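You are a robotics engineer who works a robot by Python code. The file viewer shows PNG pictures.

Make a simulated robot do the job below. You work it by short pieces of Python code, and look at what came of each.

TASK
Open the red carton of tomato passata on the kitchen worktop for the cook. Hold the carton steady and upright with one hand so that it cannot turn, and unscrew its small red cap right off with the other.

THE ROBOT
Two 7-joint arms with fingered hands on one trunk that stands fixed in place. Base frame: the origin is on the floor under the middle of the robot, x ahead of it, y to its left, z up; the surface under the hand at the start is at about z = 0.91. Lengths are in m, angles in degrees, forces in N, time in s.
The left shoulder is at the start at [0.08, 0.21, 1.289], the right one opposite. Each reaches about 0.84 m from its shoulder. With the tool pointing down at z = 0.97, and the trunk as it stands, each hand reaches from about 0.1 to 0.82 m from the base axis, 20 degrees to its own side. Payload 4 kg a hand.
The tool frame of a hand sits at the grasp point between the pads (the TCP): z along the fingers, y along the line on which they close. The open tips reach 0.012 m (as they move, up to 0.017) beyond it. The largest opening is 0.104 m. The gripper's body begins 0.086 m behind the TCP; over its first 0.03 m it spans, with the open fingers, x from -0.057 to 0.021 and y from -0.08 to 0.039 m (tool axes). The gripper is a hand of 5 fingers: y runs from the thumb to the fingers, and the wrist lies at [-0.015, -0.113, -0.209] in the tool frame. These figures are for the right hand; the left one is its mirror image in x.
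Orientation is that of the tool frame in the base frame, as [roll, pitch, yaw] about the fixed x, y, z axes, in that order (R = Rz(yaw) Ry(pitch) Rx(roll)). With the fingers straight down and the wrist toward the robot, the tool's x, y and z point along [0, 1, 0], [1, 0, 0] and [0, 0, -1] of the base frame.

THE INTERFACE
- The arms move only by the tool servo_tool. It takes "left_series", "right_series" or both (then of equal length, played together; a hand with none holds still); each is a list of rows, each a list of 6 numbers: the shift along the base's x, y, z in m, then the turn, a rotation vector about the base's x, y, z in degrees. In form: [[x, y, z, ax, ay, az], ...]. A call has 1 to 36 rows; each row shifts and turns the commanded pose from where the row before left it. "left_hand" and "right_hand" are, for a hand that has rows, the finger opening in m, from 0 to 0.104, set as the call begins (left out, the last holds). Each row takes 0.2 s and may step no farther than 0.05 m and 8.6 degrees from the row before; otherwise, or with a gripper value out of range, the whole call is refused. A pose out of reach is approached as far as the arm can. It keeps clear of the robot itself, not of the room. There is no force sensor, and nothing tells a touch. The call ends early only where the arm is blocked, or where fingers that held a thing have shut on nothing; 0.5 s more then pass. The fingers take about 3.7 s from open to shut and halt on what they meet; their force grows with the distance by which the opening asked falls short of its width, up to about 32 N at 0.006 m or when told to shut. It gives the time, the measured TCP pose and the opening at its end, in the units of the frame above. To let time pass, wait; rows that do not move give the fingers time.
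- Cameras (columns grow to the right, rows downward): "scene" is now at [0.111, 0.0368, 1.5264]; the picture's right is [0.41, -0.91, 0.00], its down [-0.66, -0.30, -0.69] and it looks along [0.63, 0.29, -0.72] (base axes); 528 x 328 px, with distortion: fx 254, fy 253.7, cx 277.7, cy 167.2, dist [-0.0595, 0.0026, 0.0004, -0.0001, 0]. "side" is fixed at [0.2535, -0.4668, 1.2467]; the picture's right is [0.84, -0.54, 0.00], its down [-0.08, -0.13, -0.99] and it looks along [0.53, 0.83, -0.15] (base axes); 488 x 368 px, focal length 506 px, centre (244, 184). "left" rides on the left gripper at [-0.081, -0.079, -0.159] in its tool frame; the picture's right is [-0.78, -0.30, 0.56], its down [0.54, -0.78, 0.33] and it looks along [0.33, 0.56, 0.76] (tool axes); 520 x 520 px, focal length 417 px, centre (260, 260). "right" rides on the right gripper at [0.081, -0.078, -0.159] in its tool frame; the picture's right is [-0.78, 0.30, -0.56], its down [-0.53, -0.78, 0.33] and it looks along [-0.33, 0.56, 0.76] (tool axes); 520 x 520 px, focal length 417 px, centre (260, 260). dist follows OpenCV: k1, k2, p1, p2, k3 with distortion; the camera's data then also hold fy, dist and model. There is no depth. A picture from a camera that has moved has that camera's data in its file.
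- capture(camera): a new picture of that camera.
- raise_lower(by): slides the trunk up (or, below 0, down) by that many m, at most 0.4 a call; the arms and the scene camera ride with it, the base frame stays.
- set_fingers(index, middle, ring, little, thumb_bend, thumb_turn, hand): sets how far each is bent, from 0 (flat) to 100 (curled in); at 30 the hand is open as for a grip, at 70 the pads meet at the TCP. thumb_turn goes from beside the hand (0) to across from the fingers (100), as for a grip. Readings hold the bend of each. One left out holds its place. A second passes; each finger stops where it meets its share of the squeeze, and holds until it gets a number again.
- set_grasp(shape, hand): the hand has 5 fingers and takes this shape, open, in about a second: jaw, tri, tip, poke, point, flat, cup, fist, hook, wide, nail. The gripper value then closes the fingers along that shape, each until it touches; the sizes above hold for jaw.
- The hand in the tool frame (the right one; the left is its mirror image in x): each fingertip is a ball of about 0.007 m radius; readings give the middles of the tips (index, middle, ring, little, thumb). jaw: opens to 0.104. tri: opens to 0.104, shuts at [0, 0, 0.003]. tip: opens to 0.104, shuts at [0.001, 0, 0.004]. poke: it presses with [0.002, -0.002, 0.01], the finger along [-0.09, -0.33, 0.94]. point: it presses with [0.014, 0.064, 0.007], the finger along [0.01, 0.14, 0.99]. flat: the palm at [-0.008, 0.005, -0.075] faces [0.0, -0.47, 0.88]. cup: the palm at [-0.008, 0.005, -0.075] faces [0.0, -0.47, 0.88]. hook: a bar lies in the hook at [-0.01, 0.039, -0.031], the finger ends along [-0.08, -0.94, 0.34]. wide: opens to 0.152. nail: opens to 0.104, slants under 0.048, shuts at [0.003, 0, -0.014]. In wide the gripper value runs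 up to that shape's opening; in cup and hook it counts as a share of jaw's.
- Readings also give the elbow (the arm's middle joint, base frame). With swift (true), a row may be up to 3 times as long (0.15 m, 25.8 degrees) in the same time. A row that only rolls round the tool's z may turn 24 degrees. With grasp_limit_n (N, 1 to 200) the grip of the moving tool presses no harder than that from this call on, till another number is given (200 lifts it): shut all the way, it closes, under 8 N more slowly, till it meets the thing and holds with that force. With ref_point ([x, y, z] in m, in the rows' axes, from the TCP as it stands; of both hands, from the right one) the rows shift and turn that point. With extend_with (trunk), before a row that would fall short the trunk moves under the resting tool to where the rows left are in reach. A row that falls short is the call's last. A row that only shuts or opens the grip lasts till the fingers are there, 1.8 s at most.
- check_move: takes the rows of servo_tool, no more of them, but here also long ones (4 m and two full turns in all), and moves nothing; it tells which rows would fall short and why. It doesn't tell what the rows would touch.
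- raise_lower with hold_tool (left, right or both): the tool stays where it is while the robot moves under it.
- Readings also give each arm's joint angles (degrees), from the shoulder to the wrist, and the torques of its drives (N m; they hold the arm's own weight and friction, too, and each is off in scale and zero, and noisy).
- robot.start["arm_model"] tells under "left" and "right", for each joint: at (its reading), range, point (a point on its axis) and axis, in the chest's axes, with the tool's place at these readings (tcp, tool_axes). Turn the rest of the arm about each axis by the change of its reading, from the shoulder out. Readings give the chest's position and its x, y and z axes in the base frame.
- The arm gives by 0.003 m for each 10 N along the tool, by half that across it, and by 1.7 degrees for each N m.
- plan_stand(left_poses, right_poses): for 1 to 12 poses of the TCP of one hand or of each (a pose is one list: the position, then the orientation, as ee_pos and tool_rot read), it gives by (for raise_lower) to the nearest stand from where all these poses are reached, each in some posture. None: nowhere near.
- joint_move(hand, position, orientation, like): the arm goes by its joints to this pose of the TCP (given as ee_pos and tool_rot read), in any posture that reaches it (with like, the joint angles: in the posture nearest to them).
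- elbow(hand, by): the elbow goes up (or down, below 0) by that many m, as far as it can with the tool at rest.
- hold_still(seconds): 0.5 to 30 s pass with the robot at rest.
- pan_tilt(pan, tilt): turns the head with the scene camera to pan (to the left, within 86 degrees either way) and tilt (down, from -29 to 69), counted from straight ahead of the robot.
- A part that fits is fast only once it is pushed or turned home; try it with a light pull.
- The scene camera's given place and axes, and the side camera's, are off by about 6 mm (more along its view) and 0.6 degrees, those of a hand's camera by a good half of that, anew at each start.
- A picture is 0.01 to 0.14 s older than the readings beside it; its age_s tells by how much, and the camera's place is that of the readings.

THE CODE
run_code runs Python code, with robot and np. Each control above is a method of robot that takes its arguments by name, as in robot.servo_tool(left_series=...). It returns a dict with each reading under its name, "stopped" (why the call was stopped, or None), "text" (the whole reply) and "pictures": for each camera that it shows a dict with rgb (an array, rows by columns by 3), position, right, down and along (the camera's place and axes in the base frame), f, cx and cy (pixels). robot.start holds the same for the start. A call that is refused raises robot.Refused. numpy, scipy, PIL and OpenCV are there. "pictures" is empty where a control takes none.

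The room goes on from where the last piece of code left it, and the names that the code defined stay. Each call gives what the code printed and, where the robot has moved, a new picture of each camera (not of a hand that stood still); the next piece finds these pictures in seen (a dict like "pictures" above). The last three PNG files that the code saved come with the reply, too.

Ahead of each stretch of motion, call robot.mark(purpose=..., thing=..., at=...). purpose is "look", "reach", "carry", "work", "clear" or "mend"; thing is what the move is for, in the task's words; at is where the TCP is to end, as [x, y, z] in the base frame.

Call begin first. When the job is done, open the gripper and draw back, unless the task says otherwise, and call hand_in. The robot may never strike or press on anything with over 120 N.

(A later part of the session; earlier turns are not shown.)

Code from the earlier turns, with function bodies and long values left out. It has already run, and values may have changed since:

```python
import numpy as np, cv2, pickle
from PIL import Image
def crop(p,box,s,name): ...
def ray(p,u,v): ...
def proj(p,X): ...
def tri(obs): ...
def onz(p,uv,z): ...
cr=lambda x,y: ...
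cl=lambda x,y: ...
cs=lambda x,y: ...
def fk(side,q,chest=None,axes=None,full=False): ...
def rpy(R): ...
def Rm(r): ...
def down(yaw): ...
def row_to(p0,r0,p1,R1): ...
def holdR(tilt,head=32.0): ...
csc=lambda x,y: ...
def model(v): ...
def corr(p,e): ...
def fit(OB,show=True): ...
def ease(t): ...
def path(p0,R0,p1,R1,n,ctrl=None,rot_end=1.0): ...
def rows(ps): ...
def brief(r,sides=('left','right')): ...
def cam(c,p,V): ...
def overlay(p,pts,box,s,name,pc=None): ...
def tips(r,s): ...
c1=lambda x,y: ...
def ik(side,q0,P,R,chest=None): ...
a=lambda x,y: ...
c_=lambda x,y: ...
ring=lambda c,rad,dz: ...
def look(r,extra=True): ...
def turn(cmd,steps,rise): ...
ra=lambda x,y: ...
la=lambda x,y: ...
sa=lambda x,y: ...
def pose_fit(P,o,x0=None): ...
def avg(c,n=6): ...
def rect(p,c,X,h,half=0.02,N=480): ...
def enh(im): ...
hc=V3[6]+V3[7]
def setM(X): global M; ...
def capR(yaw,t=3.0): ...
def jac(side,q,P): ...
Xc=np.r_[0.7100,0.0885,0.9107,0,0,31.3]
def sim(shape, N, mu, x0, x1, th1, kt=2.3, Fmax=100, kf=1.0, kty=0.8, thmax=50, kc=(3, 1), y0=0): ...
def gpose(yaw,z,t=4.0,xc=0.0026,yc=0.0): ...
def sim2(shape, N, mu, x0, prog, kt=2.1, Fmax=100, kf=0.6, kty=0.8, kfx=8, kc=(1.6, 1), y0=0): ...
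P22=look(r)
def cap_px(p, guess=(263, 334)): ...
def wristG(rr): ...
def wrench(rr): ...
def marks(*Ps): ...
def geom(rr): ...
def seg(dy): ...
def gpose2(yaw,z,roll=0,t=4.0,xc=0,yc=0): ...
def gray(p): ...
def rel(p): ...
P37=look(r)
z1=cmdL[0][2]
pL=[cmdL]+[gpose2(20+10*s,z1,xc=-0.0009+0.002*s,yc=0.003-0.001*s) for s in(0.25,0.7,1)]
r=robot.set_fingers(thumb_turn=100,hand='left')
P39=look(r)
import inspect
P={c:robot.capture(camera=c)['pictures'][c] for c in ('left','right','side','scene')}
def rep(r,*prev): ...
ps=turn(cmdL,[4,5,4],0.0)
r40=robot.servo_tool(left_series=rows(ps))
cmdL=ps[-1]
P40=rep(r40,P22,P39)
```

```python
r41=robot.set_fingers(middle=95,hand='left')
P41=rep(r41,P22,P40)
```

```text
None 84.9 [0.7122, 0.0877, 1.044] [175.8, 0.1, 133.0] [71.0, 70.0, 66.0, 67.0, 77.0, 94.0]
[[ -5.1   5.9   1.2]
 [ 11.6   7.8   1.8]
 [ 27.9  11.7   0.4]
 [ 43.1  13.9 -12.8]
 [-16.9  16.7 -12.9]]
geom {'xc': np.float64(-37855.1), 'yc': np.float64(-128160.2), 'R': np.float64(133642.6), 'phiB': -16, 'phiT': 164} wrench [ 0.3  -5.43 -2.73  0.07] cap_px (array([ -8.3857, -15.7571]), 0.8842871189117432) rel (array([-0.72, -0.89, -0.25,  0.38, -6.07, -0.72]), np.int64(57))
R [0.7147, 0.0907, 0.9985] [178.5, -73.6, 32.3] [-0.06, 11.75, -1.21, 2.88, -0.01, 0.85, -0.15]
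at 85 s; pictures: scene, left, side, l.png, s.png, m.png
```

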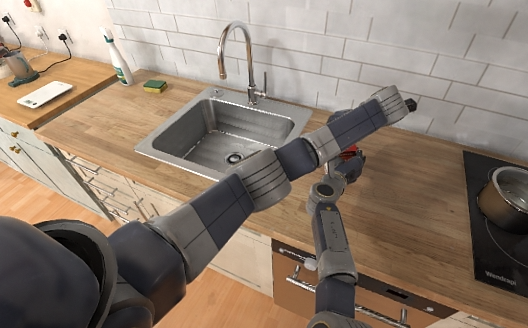

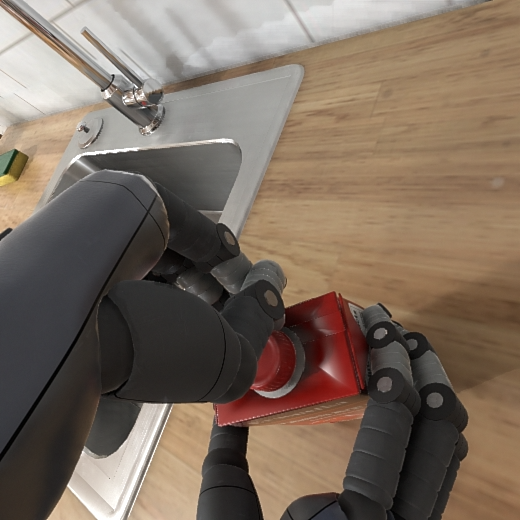

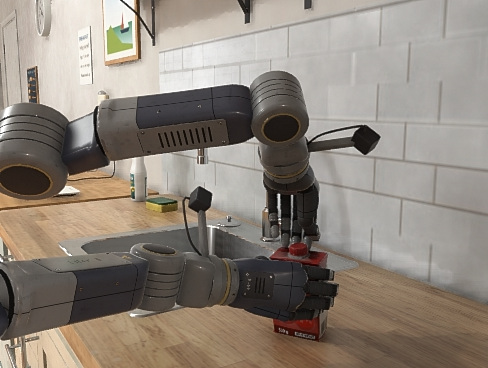

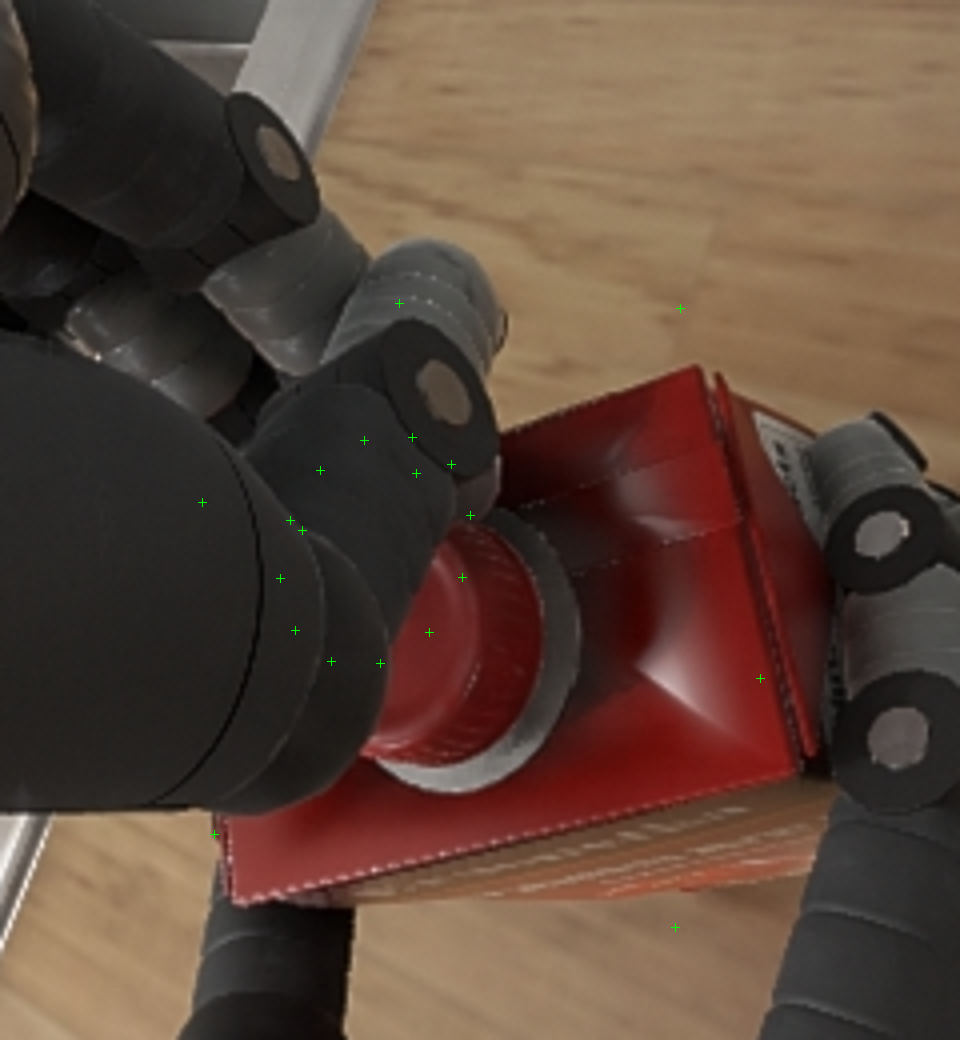

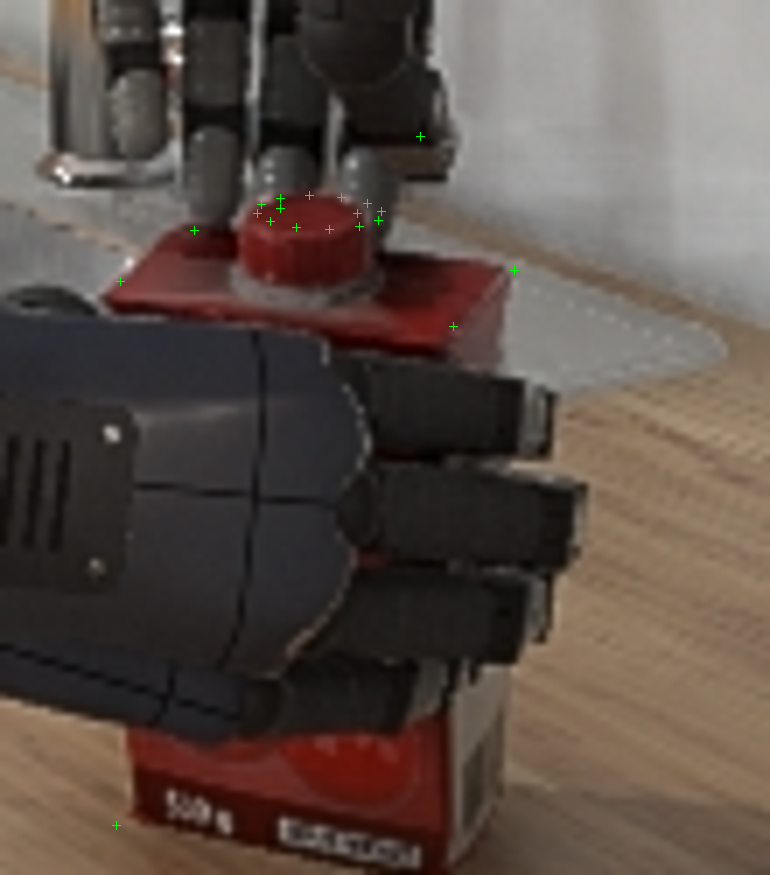

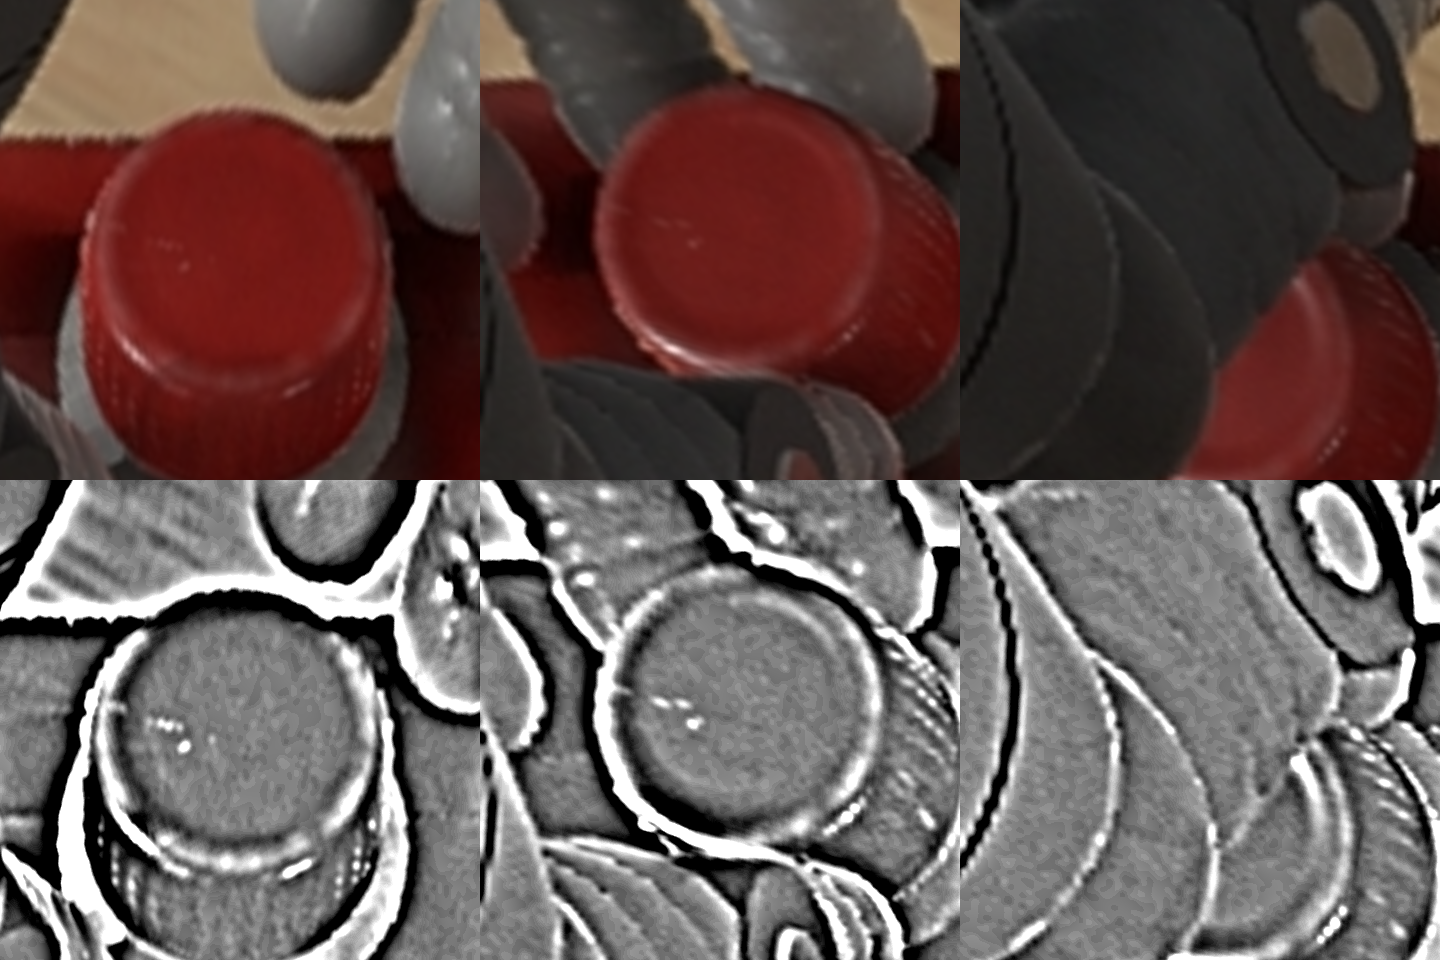

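```python
print(Xc,hc)
def avg(c,n=8):
    ps=[robot.capture(camera=c)['pictures'][c] for _ in range(n)]
    p=dict(ps[0]); p['rgb']=np.mean([q['rgb'] for q in ps],0).round().astype(np.uint8); return p
pr=avg('right')
ims=[cv2.resize(p['rgb'][230:330,160:270],None,fx=6,fy=6,interpolation=cv2.INTER_CUBIC) for p in (P40['right'],pr)]
Image.fromarray(np.vstack([np.hstack(ims),np.hstack([enh(i) for i in ims])])).save('a.png')
Image.fromarray(pr['rgb']).resize((1040,1040),Image.BICUBIC).save('b.png')
```

```text
[ 0.71    0.0885  0.9107  0.      0.     31.3   ] 0.13466471202313007
at 85 s; pictures: a.png, b.png
```

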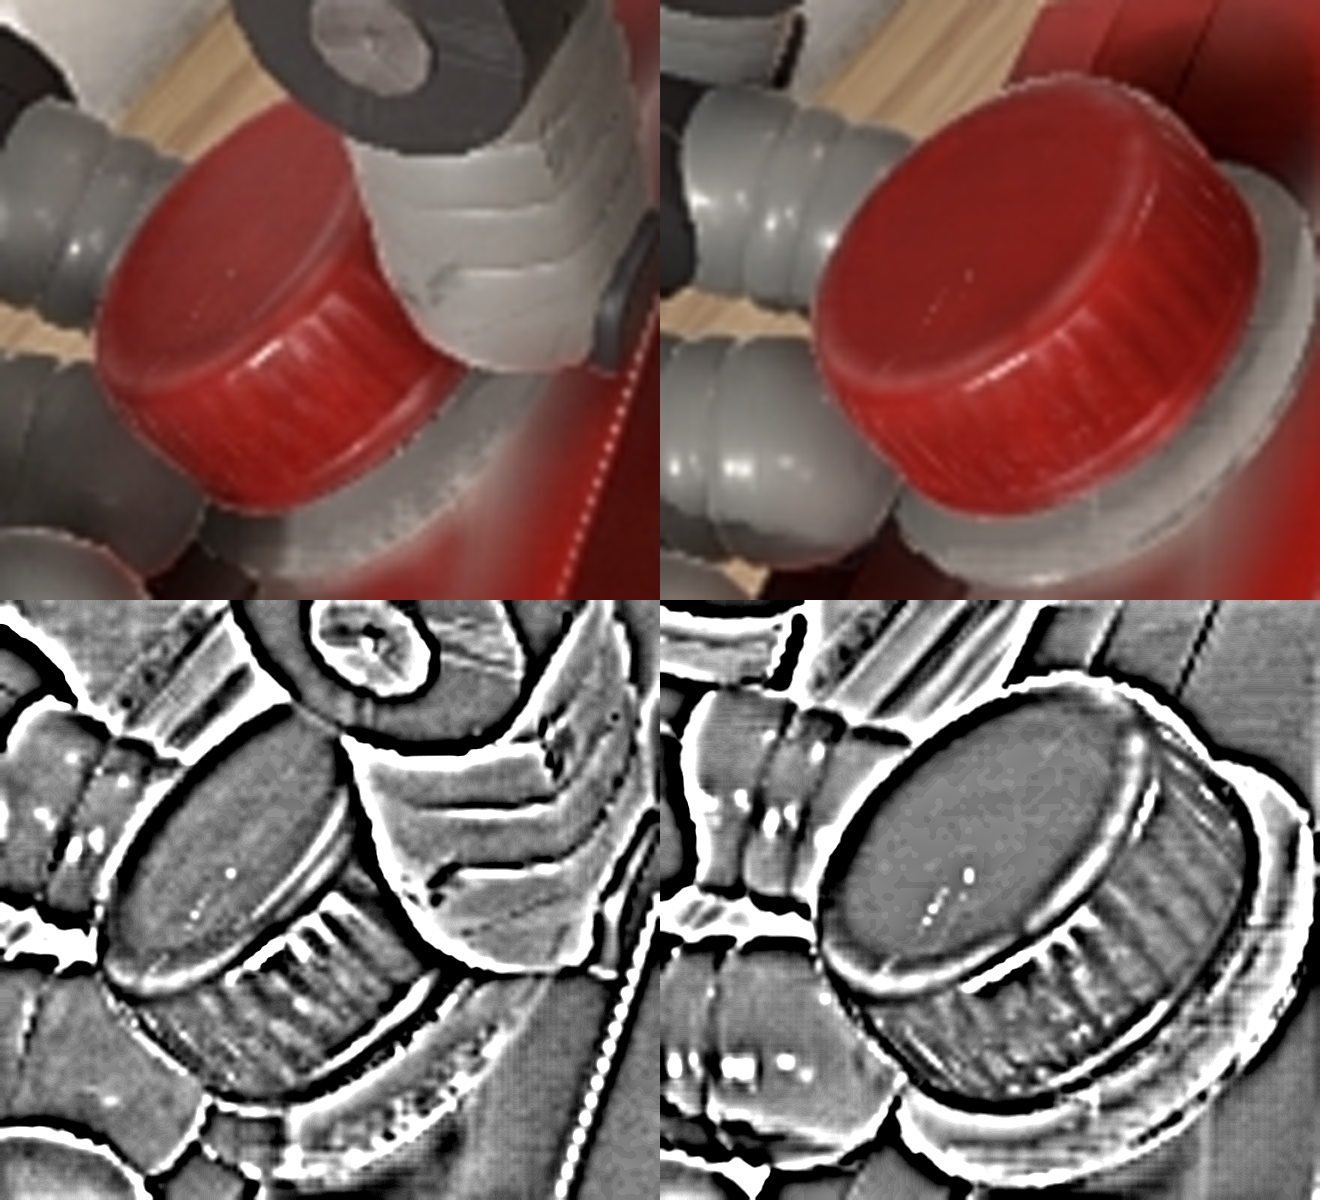

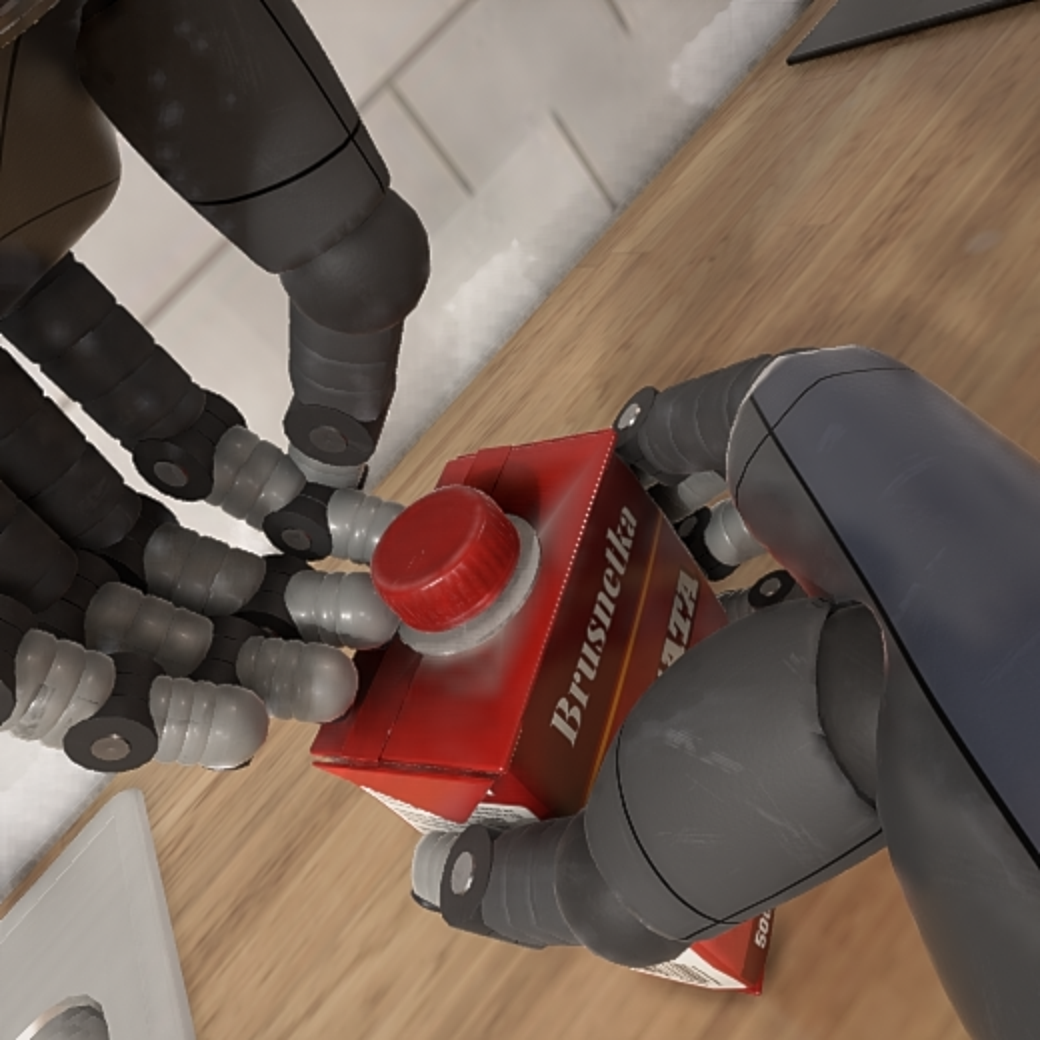

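```python
import re
names=sorted([n for n in globals() if re.fullmatch(r'r\d+[a-z]?',n) and isinstance(globals()[n],dict) and 'left_fingertips' in globals()[n]],key=lambda n:globals()[n]['time'])
np.set_printoptions(linewidth=250,suppress=True)
for n in names:
    r=globals()[n]; t=np.array(r['left_fingertips'])*1000
    print(n,r['time'],r['left_shape'],r['left_gripper_width'],np.round(np.array(r['left_ee_pos'])*1000,1).tolist(),r['left_tool_rot'],[int(b) for b in r['left_bend']],'I',t[0].round(1).tolist(),'M',t[1].round(1).tolist(),'T',t[4].round(1).tolist(),'W',wrench(r).tolist(),r['left_joint torques'],str(r['stopped'])[:30])
print(robot.start['arm_model']['left'])
print([k for k in robot.start.keys()])
```

```text
96, 55, 100] I [-7.5, 26.7, 4.1] M [9.1, 25.8, 4.5] T [-0.1, -26.5, 2.4] W [0.13, -0.14, 0.18, 0.04] [0.33, 22.05, 3.29, 5.49, -0.86, 0.63, 0.04] None
r13 35.3 tri 0.0157 [709.7, 88.9, 1044.3] [177.2, 0.4, 119.5] [64, 64, 100, 100, 62, 100] I [-9.5, 15.8, 4.1] M [8.7, 14.3, 4.2] T [5.2, -17.8, 1.6] W [0.06, 0.42, 1.3, 0.17] [0.5, 23.94, 3.02, 5.74, -1.41, 0.39, 0.16] None
r14 36.6 fingers 0.0 [710.7, 89.1, 1043.9] [176.9, 0.0, 120.0] [70, 70, 100, 100, 73, 94] I [-7.3, 8.4, 2.2] M [8.7, 9.7, 1.8] T [-16.2, 6.4, -5.5] W [2.58, -4.68, -1.53, -0.07] [-0.28, 23.35, 2.81, 5.9, -0.33, -0.63, -0.2] None
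r15 38.8 fingers 0.0 [712.2, 90.6, 1071.3] [177.1, -0.1, 119.9] [71, 73, 100, 100, 68, 94] I [-6.6, 6.2, 1.9] M [8.8, 2.6, -2.0] T [-15.4, 5.7, -6.3] W [0.01, 0.01, 0.22, -0.06] [0.22, 23.3, 2.54, 5.08, -1.14, 0.45, -0.03] None
r16 39.7 jaw 0.0979 [712.2, 90.6, 1071.2] [177.1, -0.1, 119.9] [34, 33, 34, 44, 34, 97] I [-5.9, 52.0, 5.2] M [10.6, 54.5, 5.3] T [-1.0, -55.5, 3.1] W [0.13, 0.26, 1.12, -0.07] [0.26, 24.05, 2.52, 4.89, -1.31, 0.51, -0.03] None
r17 42.8 jaw 0.0354 [709.3, 88.0, 1043.4] [176.0, -0.1, 98.3] [56, 57, 56, 56, 56, 100] I [-5.9, 24.8, 3.7] M [11.4, 24.3, 4.0] T [0.0, -25.9, 3.0] W [0.25, -0.12, -0.26, -0.02] [0.49, 21.91, 3.38, 5.6, -0.83, 0.63, -0.01] None
r18 44.5 jaw 0.0165 [708.3, 82.3, 1044.0] [176.0, -0.1, 98.2] [64, 61, 67, 67, 63, 100] I [-5.4, 15.0, 4.0] M [11.9, 17.7, 4.6] T [-1.0, -15.4, 1.2] W [3.13, 1.02, 2.3, -0.05] [1.62, 23.16, 3.94, 5.27, -1.8, 0.57, -0.1] None
r19 46.4 jaw 0.0158 [710.5, 84.0, 1042.5] [176.0, 0.3, 125.2] [68, 59, 67, 67, 63, 100] I [-6.7, 11.7, 2.8] M [10.8, 20.5, 5.0] T [6.5, -14.4, 1.7] W [4.97, 1.44, 4.9, 0.22] [2.82, 23.9, 2.34, 2.89, -2.62, -0.58, 0.06] None
r20 47.7 jaw 0.0043 [713.3, 87.9, 1044.9] [175.7, 0.1, 138.9] [69, 69, 71, 71, 74, 98] I [-3.5, 9.1, 3.8] M [9.1, 9.0, 4.1] T [-10.4, 6.4, -4.1] W [2.85, -6.33, -6.34, 0.05] [-1.69, 20.6, 1.51, 4.99, 0.74, -1.01, -0.19] None
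r21 49.9 jaw 0.0021 [714.6, 90.3, 1060.4] [176.2, -0.1, 130.2] [68, 71, 69, 71, 66, 100] I [-4.8, 4.7, 3.8] M [10.7, 4.0, 3.0] T [-2.2, -8.2, 0.9] W [-0.04, 0.31, -0.57, 0.01] [0.5, 23.88, 1.94, 5.57, -1.23, 0.24, 0.02] stopped in row 5 (left hand): 
r22 52.3 jaw 0.0352 [709.1, 90.1, 1044.0] [176.0, 0.2, 78.0] [56, 57, 56, 56, 55, 100] I [-5.4, 24.7, 4.9] M [10.7, 25.3, 3.3] T [-0.5, -24.5, 2.4] W [0.24, 0.34, -0.47, 0.02] [0.22, 21.58, 3.83, 5.83, -0.44, 0.92, 0.02] None
r23 55.1 jaw 0.0143 [708.3, 86.5, 1042.3] [176.1, 0.3, 78.0] [63, 62, 69, 69, 63, 100] I [-5.2, 16.0, 3.8] M [10.3, 17.4, 3.5] T [-1.2, -16.1, 2.1] W [3.39, 2.8, -2.14, -0.02] [1.29, 23.43, 4.28, 5.16, -1.38, 0.96, -0.11] None
r24 56.5 jaw 0.0167 [709.7, 89.2, 1044.8] [175.7, 0.4, 85.6] [63, 62, 69, 69, 62, 100] I [-7.5, 15.2, 5.1] M [10.3, 17.4, 3.5] T [0.9, -19.1, 2.9] W [5.34, 0.66, -0.22, -0.02] [1.92, 22.67, 3.76, 4.63, -1.96, 0.36, -0.19] None
r25 58.0 jaw 0.0313 [708.5, 90.7, 1044.8] [175.9, 0.2, 85.8] [59, 59, 59, 59, 58, 100] I [-5.8, 21.7, 4.6] M [10.8, 22.1, 4.5] T [-0.3, -22.4, 3.4] W [0.21, -0.49, 0.01, 0.02] [0.53, 22.24, 3.42, 5.55, -0.52, 0.77, 0.02] None
r26 59.5 jaw 0.0188 [708.0, 90.9, 1044.4] [176.0, 0.1, 85.8] [61, 65, 66, 66, 62, 100] I [-5.8, 20.2, 3.5] M [10.8, 14.5, 2.6] T [1.2, -16.2, 2.1] W [-0.43, 2.11, -0.01, 0.08] [0.04, 23.63, 3.78, 6.41, -0.69, 1.28, 0.12] None
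r27 61.2 jaw 0.0139 [708.8, 89.2, 1043.5] [175.5, -0.1, 110.5] [61, 67, 68, 68, 63, 100] I [-7.1, 18.4, 3.5] M [10.7, 11.7, 2.6] T [5.2, -14.2, 1.0] W [-6.75, 2.04, -5.3, 0.24] [-1.56, 22.13, 2.9, 7.43, 0.15, 1.53, 0.42] None
r28 63.8 jaw 0.0307 [709.1, 89.1, 1045.8] [175.8, 0.2, 83.8] [58, 58, 58, 58, 59, 100] I [-5.7, 21.2, 3.8] M [10.6, 23.3, 4.3] T [0.3, -24.4, 3.2] W [-0.19, -0.37, 0.07, -0.03] [0.28, 21.29, 3.85, 6.32, -0.39, 0.87, 0.0] None
r29 65.9 jaw 0.0157 [707.7, 90.4, 1043.3] [175.8, 0.2, 84.0] [61, 64, 67, 67, 63, 100] I [-9.1, 18.9, 4.0] M [11.3, 15.9, 2.7] T [1.3, -15.4, 2.2] W [-1.19, 1.26, -0.08, 0.1] [-0.45, 22.13, 3.36, 6.32, -0.39, 1.21, 0.15] None
r30 67.5 jaw 0.014 [706.9, 87.5, 1044.0] [176.1, 0.0, 108.7] [62, 63, 67, 67, 64, 100] I [-10.1, 16.6, 3.8] M [11.2, 15.3, 3.6] T [3.9, -13.7, 2.1] W [-1.85, 1.79, -0.53, 0.16] [0.1, 23.71, 3.33, 6.32, -1.0, 1.01, 0.22] None
r31 68.8 jaw 0.0137 [708.2, 85.3, 1043.5] [175.8, -0.2, 126.1] [62, 63, 67, 67, 64, 100] I [-10.1, 16.6, 3.8] M [10.9, 16.7, 3.8] T [8.0, -13.3, 1.1] W [-5.1, 0.28, -5.09, 0.35] [-0.87, 22.77, 2.07, 5.84, -0.23, 0.94, 0.42] None
r32 70.1 jaw 0.0127 [709.8, 84.3, 1042.2] [175.6, -0.1, 140.2] [63, 64, 67, 67, 64, 100] I [-9.1, 14.8, 3.7] M [12.1, 16.1, 4.4] T [11.3, -11.7, 1.3] W [-5.09, -0.91, -2.98, 0.48] [-1.03, 25.73, 1.76, 6.07, -0.55, 0.82, 0.52] None
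r33 71.3 jaw 0.0129 [715.1, 82.8, 1043.4] [175.8, 3.9, 151.1] [67, 64, 67, 67, 64, 100] I [-7.0, 13.6, 3.0] M [11.6, 16.0, 2.2] T [17.1, -11.2, -0.7] W [-4.43, -2.09, -2.77, 0.54] [-1.08, 26.41, 0.57, 7.01, -0.54, 0.62, 0.53] None
r34 72.6 fingers 0.0191 [713.8, 82.7, 1042.2] [175.7, 3.7, 151.6] [66, 65, 67, 67, 64, 100] I [-13.0, 11.5, 3.0] M [11.7, 16.8, 2.3] T [14.5, -8.8, 0.0] W [-6.94, -0.12, -2.62, 0.29] [-0.58, 26.66, 0.72, 6.77, -0.99, 1.35, 0.46] None
r35 74.4 fingers 0.0192 [707.8, 85.0, 1041.4] [175.8, 4.1, 151.3] [62, 65, 67, 67, 65, 100] I [-13.9, 15.4, 3.7] M [11.6, 14.3, 1.5] T [11.1, -6.7, -1.0] W [-2.92, -0.08, 1.84, 0.27] [-0.18, 27.45, 0.49, 6.9, -1.64, 0.51, 0.35] None
r36 77.6 jaw 0.0329 [708.2, 89.2, 1044.3] [175.9, 0.0, 109.9] [57, 58, 58, 58, 57, 100] I [-7.0, 23.0, 4.5] M [11.4, 23.1, 3.6] T [0.9, -23.2, 3.0] W [-0.17, -0.03, -0.45, -0.06] [0.21, 22.06, 3.31, 5.86, -0.94, 0.57, -0.03] None
r37 80.4 jaw 0.0179 [706.5, 87.0, 1042.6] [175.8, 0.1, 109.9] [60, 63, 66, 67, 63, 100] I [-6.4, 20.1, 4.3] M [11.9, 15.4, 4.4] T [0.6, -14.5, 2.8] W [-0.57, 0.92, 0.86, 0.08] [0.23, 23.09, 3.14, 6.18, -1.24, 0.78, 0.12] None
r38 81.5 jaw 0.016 [708.9, 85.3, 1044.9] [176.0, -0.1, 119.9] [61, 62, 66, 67, 63, 100] I [-5.8, 17.6, 3.9] M [12.1, 17.0, 4.8] T [1.6, -14.7, 1.9] W [-1.86, 1.65, -0.44, 0.11] [0.26, 23.8, 2.6, 6.35, -1.24, 0.83, 0.18] None
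r39 82.5 fingers 0.0193 [709.3, 85.1, 1042.1] [176.0, 0.0, 119.7] [61, 62, 66, 67, 63, 100] I [-5.8, 17.6, 3.9] M [10.9, 17.1, 5.1] T [-0.1, -14.7, 1.5] W [-2.8, 1.42, -0.87, 0.22] [-0.13, 23.57, 2.76, 6.4, -1.06, 0.92, 0.29] None
r40 83.6 fingers 0.0193 [710.0, 84.7, 1042.4] [175.9, 0.0, 132.5] [62, 61, 66, 67, 63, 100] I [-6.7, 16.9, 4.1] M [10.1, 18.0, 4.3] T [4.0, -14.8, 2.1] W [-2.65, 1.55, 0.7, 0.28] [0.31, 25.81, 2.21, 5.15, -1.55, 0.71, 0.35] None
r41 84.9 fingers 0.0054 [712.2, 87.7, 1044.0] [175.8, 0.1, 133.0] [71, 70, 66, 67, 77, 94] I [-5.1, 5.9, 1.2] M [11.6, 7.8, 1.8] T [-16.9, 16.7, -12.9] W [0.3, -5.43, -2.73, 0.07] [-2.07, 24.27, 1.94, 6.86, 0.17, -0.31, -0.03] None
{'at': [40.92, 68.26, -30.72, 95.89, 42.66, -111.28, 14.87], 'range': [[-107.0, 107.0], [-66.0, 124.0], [-147.0, 147.0], [2.0, 147.0], [-164.0, 164.0], [-115.0, 115.0], [-172.0, 172.0]], 'point': [[0.0762, 0.2083, 0.0706], [0.0764, 0.2084, 0.0006], [0.1397, 0.2632, -0.0325], [0.2758, 0.3946, -0.1258], [0.3085, 0.3599, -0.0401], [0.41, 0.3109, 0.1299], [0.4524, 0.311, 0.0742]], 'axis': [[-0.0028, -0.0012, 1.0], [0.655, -0.7556, 0.0009], [-0.7029, -0.6089, 0.3677], [0.4215, -0.773, -0.4742], [-0.4979, 0.2398, -0.8334], [-0.2038, -0.9664, -0.1564], [-0.6048, -0.0014, 0.7964]], 'slides': [False, False, False, False, False, False, False], 'tcp': [0.5243, 0.2963, -0.0789], 'tool_axes': [[-0.0006, 1.0, 0.0012], [1.0, 0.0006, 0.0038], [0.0038, 0.0012, -1.0]]}
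['stopped', 'text', 'time', 'left_ee_pos', 'left_tool_rot', 'left_gripper_width', 'left_shape', 'left_bend', 'left_fingertips', 'left_joint angles', 'left_joint torques', 'left_elbow', 'right_ee_pos', 'right_tool_rot', 'right_gripper_width', 'right_shape', 'right_bend', 'right_fingertips', 'right_joint angles', 'right_joint torques', 'right_elbow', 'trunk travel left (down, up)', 'chest position', 'chest axes', 'head pan, tilt', 'pictures', 'arm_model']
at 85 s; pictures: none, as the robot has not moved
```

```python
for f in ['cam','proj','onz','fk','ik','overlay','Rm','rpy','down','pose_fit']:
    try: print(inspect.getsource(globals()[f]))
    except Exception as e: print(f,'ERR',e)
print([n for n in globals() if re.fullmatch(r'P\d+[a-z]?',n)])
for n in names[:14]:
    r=globals()[n]; print(n,r['time'],r['left_shape'],r['left_gripper_width'],r['left_bend'],(np.array(r['left_fingertips'])*1000).round(0).tolist(),'|',r['right_bend'],(np.array(r['right_fingertips'])*1000).round(0)[[0,4]].tolist())
def grid(p,box,s,name):
    x0,y0,x1,y1=box;im=cv2.resize(np.clip((p['rgb'][y0:y1,x0:x1]/255.)**0.6*255,0,255).astype(np.uint8),None,fx=s,fy=s,interpolation=cv2.INTER_CUBIC).copy()
    for x in range((x0//20+1)*20,x1,20):
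        cv2.line(im,((x-x0)*s,0),((x-x0)*s,8),(0,255,0),1);cv2.putText(im,str(x),((x-x0)*s-12,20),0,0.4,(0,255,0),1)
        for y in range((y0//20+1)*20,y1,20): cv2.circle(im,((x-x0)*s,(y-y0)*s),1,(0,255,0),-1)
    for y in range((y0//20+1)*20,y1,20): cv2.putText(im,str(y),(0,(y-y0)*s+4),0,0.4,(0,255,0),1)
    Image.fromarray(im).save(name)
grid(P39['left'],(40,150,340,470),4,'a.png')
grid(P39['right'],(0,0,320,400),3,'b.png')
grid(P39['side'],(180,80,380,350),5,'c.png')
```

```text
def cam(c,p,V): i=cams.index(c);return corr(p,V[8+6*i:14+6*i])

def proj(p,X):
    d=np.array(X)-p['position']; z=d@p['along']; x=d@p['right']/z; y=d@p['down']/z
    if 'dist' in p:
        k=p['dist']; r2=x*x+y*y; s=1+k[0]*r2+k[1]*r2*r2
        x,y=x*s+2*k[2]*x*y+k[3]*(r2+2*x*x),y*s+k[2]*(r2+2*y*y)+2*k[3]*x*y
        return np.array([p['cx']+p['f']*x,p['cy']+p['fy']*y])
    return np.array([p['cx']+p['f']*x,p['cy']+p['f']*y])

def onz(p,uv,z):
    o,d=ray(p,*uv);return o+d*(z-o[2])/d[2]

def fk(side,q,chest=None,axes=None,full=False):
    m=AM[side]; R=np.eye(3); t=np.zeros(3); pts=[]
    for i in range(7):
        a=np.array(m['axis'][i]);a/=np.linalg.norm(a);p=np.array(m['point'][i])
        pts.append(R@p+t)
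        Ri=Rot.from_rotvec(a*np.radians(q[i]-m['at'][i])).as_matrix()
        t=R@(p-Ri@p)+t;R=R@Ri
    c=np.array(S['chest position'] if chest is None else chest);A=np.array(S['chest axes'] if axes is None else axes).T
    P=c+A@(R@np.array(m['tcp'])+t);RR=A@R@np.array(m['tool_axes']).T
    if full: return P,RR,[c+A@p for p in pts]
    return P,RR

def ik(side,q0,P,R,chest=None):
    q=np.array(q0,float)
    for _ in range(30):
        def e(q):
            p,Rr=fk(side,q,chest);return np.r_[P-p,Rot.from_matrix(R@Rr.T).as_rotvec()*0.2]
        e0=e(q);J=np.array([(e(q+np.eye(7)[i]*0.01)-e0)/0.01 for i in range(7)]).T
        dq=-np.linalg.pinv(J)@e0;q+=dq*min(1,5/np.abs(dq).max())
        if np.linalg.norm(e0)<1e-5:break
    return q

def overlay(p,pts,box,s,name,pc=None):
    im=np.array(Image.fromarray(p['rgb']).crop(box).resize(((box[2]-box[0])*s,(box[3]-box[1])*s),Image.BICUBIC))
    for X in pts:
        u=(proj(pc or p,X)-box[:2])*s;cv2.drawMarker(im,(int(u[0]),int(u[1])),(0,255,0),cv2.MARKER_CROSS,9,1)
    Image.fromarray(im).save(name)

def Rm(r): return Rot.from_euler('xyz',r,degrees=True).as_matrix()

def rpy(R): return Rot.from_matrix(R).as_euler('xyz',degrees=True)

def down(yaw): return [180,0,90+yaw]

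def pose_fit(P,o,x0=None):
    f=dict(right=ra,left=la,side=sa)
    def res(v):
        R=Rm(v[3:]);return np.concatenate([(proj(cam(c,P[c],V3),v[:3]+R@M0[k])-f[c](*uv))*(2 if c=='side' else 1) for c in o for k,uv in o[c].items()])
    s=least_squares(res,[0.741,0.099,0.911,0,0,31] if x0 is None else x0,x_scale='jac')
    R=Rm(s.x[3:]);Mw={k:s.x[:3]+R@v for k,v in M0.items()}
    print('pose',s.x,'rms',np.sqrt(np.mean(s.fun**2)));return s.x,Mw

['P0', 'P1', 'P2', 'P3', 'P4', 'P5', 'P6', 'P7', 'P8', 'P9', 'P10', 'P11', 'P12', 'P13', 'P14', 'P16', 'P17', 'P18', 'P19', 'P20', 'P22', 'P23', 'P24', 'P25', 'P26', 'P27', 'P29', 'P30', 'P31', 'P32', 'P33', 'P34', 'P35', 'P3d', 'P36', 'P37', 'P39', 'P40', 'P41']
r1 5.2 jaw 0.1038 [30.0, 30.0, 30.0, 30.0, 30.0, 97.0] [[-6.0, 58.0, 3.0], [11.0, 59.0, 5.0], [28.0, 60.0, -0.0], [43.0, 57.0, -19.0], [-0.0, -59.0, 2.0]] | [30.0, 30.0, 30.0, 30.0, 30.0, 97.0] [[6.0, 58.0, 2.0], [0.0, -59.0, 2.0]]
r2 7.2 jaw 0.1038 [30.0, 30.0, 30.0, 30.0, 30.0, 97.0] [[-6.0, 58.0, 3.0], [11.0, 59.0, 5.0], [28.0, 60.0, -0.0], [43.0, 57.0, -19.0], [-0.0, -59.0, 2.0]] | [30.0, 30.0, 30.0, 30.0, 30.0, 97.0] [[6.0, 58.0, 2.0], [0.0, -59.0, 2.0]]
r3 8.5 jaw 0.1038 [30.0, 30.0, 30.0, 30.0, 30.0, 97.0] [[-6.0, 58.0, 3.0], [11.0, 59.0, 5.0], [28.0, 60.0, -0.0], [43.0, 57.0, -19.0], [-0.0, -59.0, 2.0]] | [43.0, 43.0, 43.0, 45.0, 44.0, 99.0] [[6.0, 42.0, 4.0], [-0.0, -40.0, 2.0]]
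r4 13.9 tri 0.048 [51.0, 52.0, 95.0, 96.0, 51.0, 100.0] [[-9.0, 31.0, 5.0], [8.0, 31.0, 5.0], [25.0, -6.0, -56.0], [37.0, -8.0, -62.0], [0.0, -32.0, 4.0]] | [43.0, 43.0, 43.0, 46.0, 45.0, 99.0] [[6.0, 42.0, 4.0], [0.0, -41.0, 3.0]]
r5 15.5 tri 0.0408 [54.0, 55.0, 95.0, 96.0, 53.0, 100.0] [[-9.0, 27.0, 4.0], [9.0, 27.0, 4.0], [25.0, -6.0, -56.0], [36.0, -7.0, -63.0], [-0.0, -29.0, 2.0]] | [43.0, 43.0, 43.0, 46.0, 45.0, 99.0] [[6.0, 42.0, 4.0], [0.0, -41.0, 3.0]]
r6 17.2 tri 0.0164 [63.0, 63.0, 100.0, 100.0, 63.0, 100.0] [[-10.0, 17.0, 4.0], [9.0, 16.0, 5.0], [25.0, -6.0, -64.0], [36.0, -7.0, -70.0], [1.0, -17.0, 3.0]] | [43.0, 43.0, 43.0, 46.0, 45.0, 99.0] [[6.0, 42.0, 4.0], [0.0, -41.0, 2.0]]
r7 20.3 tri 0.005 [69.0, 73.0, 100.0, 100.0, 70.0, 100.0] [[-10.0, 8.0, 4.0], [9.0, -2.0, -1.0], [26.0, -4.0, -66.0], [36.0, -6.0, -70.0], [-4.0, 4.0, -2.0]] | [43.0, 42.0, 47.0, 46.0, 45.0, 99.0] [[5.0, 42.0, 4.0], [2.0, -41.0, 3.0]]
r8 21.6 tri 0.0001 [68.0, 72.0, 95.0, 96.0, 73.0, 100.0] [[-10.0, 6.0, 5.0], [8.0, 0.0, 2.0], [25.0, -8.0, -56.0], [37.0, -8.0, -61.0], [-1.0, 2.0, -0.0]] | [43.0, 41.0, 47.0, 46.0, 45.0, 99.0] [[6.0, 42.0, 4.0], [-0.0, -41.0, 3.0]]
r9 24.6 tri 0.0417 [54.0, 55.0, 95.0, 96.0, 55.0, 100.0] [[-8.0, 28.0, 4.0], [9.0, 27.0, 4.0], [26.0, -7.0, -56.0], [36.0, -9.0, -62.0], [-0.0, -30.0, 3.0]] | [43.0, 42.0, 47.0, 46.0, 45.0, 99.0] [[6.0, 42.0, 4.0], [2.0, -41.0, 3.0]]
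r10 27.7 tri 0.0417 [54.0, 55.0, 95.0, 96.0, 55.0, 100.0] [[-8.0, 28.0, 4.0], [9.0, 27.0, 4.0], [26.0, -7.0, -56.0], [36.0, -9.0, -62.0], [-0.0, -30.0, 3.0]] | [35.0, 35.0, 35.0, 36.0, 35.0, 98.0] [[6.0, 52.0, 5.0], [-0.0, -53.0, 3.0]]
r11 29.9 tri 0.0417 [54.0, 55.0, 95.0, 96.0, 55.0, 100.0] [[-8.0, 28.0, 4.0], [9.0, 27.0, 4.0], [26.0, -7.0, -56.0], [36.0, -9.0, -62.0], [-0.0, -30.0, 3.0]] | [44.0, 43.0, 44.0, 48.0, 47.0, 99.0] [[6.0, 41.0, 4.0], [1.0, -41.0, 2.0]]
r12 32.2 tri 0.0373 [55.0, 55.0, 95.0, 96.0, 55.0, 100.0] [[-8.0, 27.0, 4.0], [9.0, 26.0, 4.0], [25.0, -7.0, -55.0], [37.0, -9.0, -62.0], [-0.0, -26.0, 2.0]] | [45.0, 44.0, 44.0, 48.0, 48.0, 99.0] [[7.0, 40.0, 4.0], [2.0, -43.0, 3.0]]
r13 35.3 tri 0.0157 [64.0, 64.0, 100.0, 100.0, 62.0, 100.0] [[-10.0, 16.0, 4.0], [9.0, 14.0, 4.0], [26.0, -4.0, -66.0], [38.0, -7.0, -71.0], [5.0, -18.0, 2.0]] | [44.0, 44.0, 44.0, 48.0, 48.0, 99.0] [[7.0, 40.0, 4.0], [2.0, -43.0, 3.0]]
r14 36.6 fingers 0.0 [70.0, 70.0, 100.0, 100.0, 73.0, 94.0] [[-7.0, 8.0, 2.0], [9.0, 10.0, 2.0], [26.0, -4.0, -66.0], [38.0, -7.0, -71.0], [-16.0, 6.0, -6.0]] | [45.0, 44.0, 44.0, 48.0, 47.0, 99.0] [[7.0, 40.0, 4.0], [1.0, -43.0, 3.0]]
at 85 s; pictures: a.png, b.png, c.png
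```

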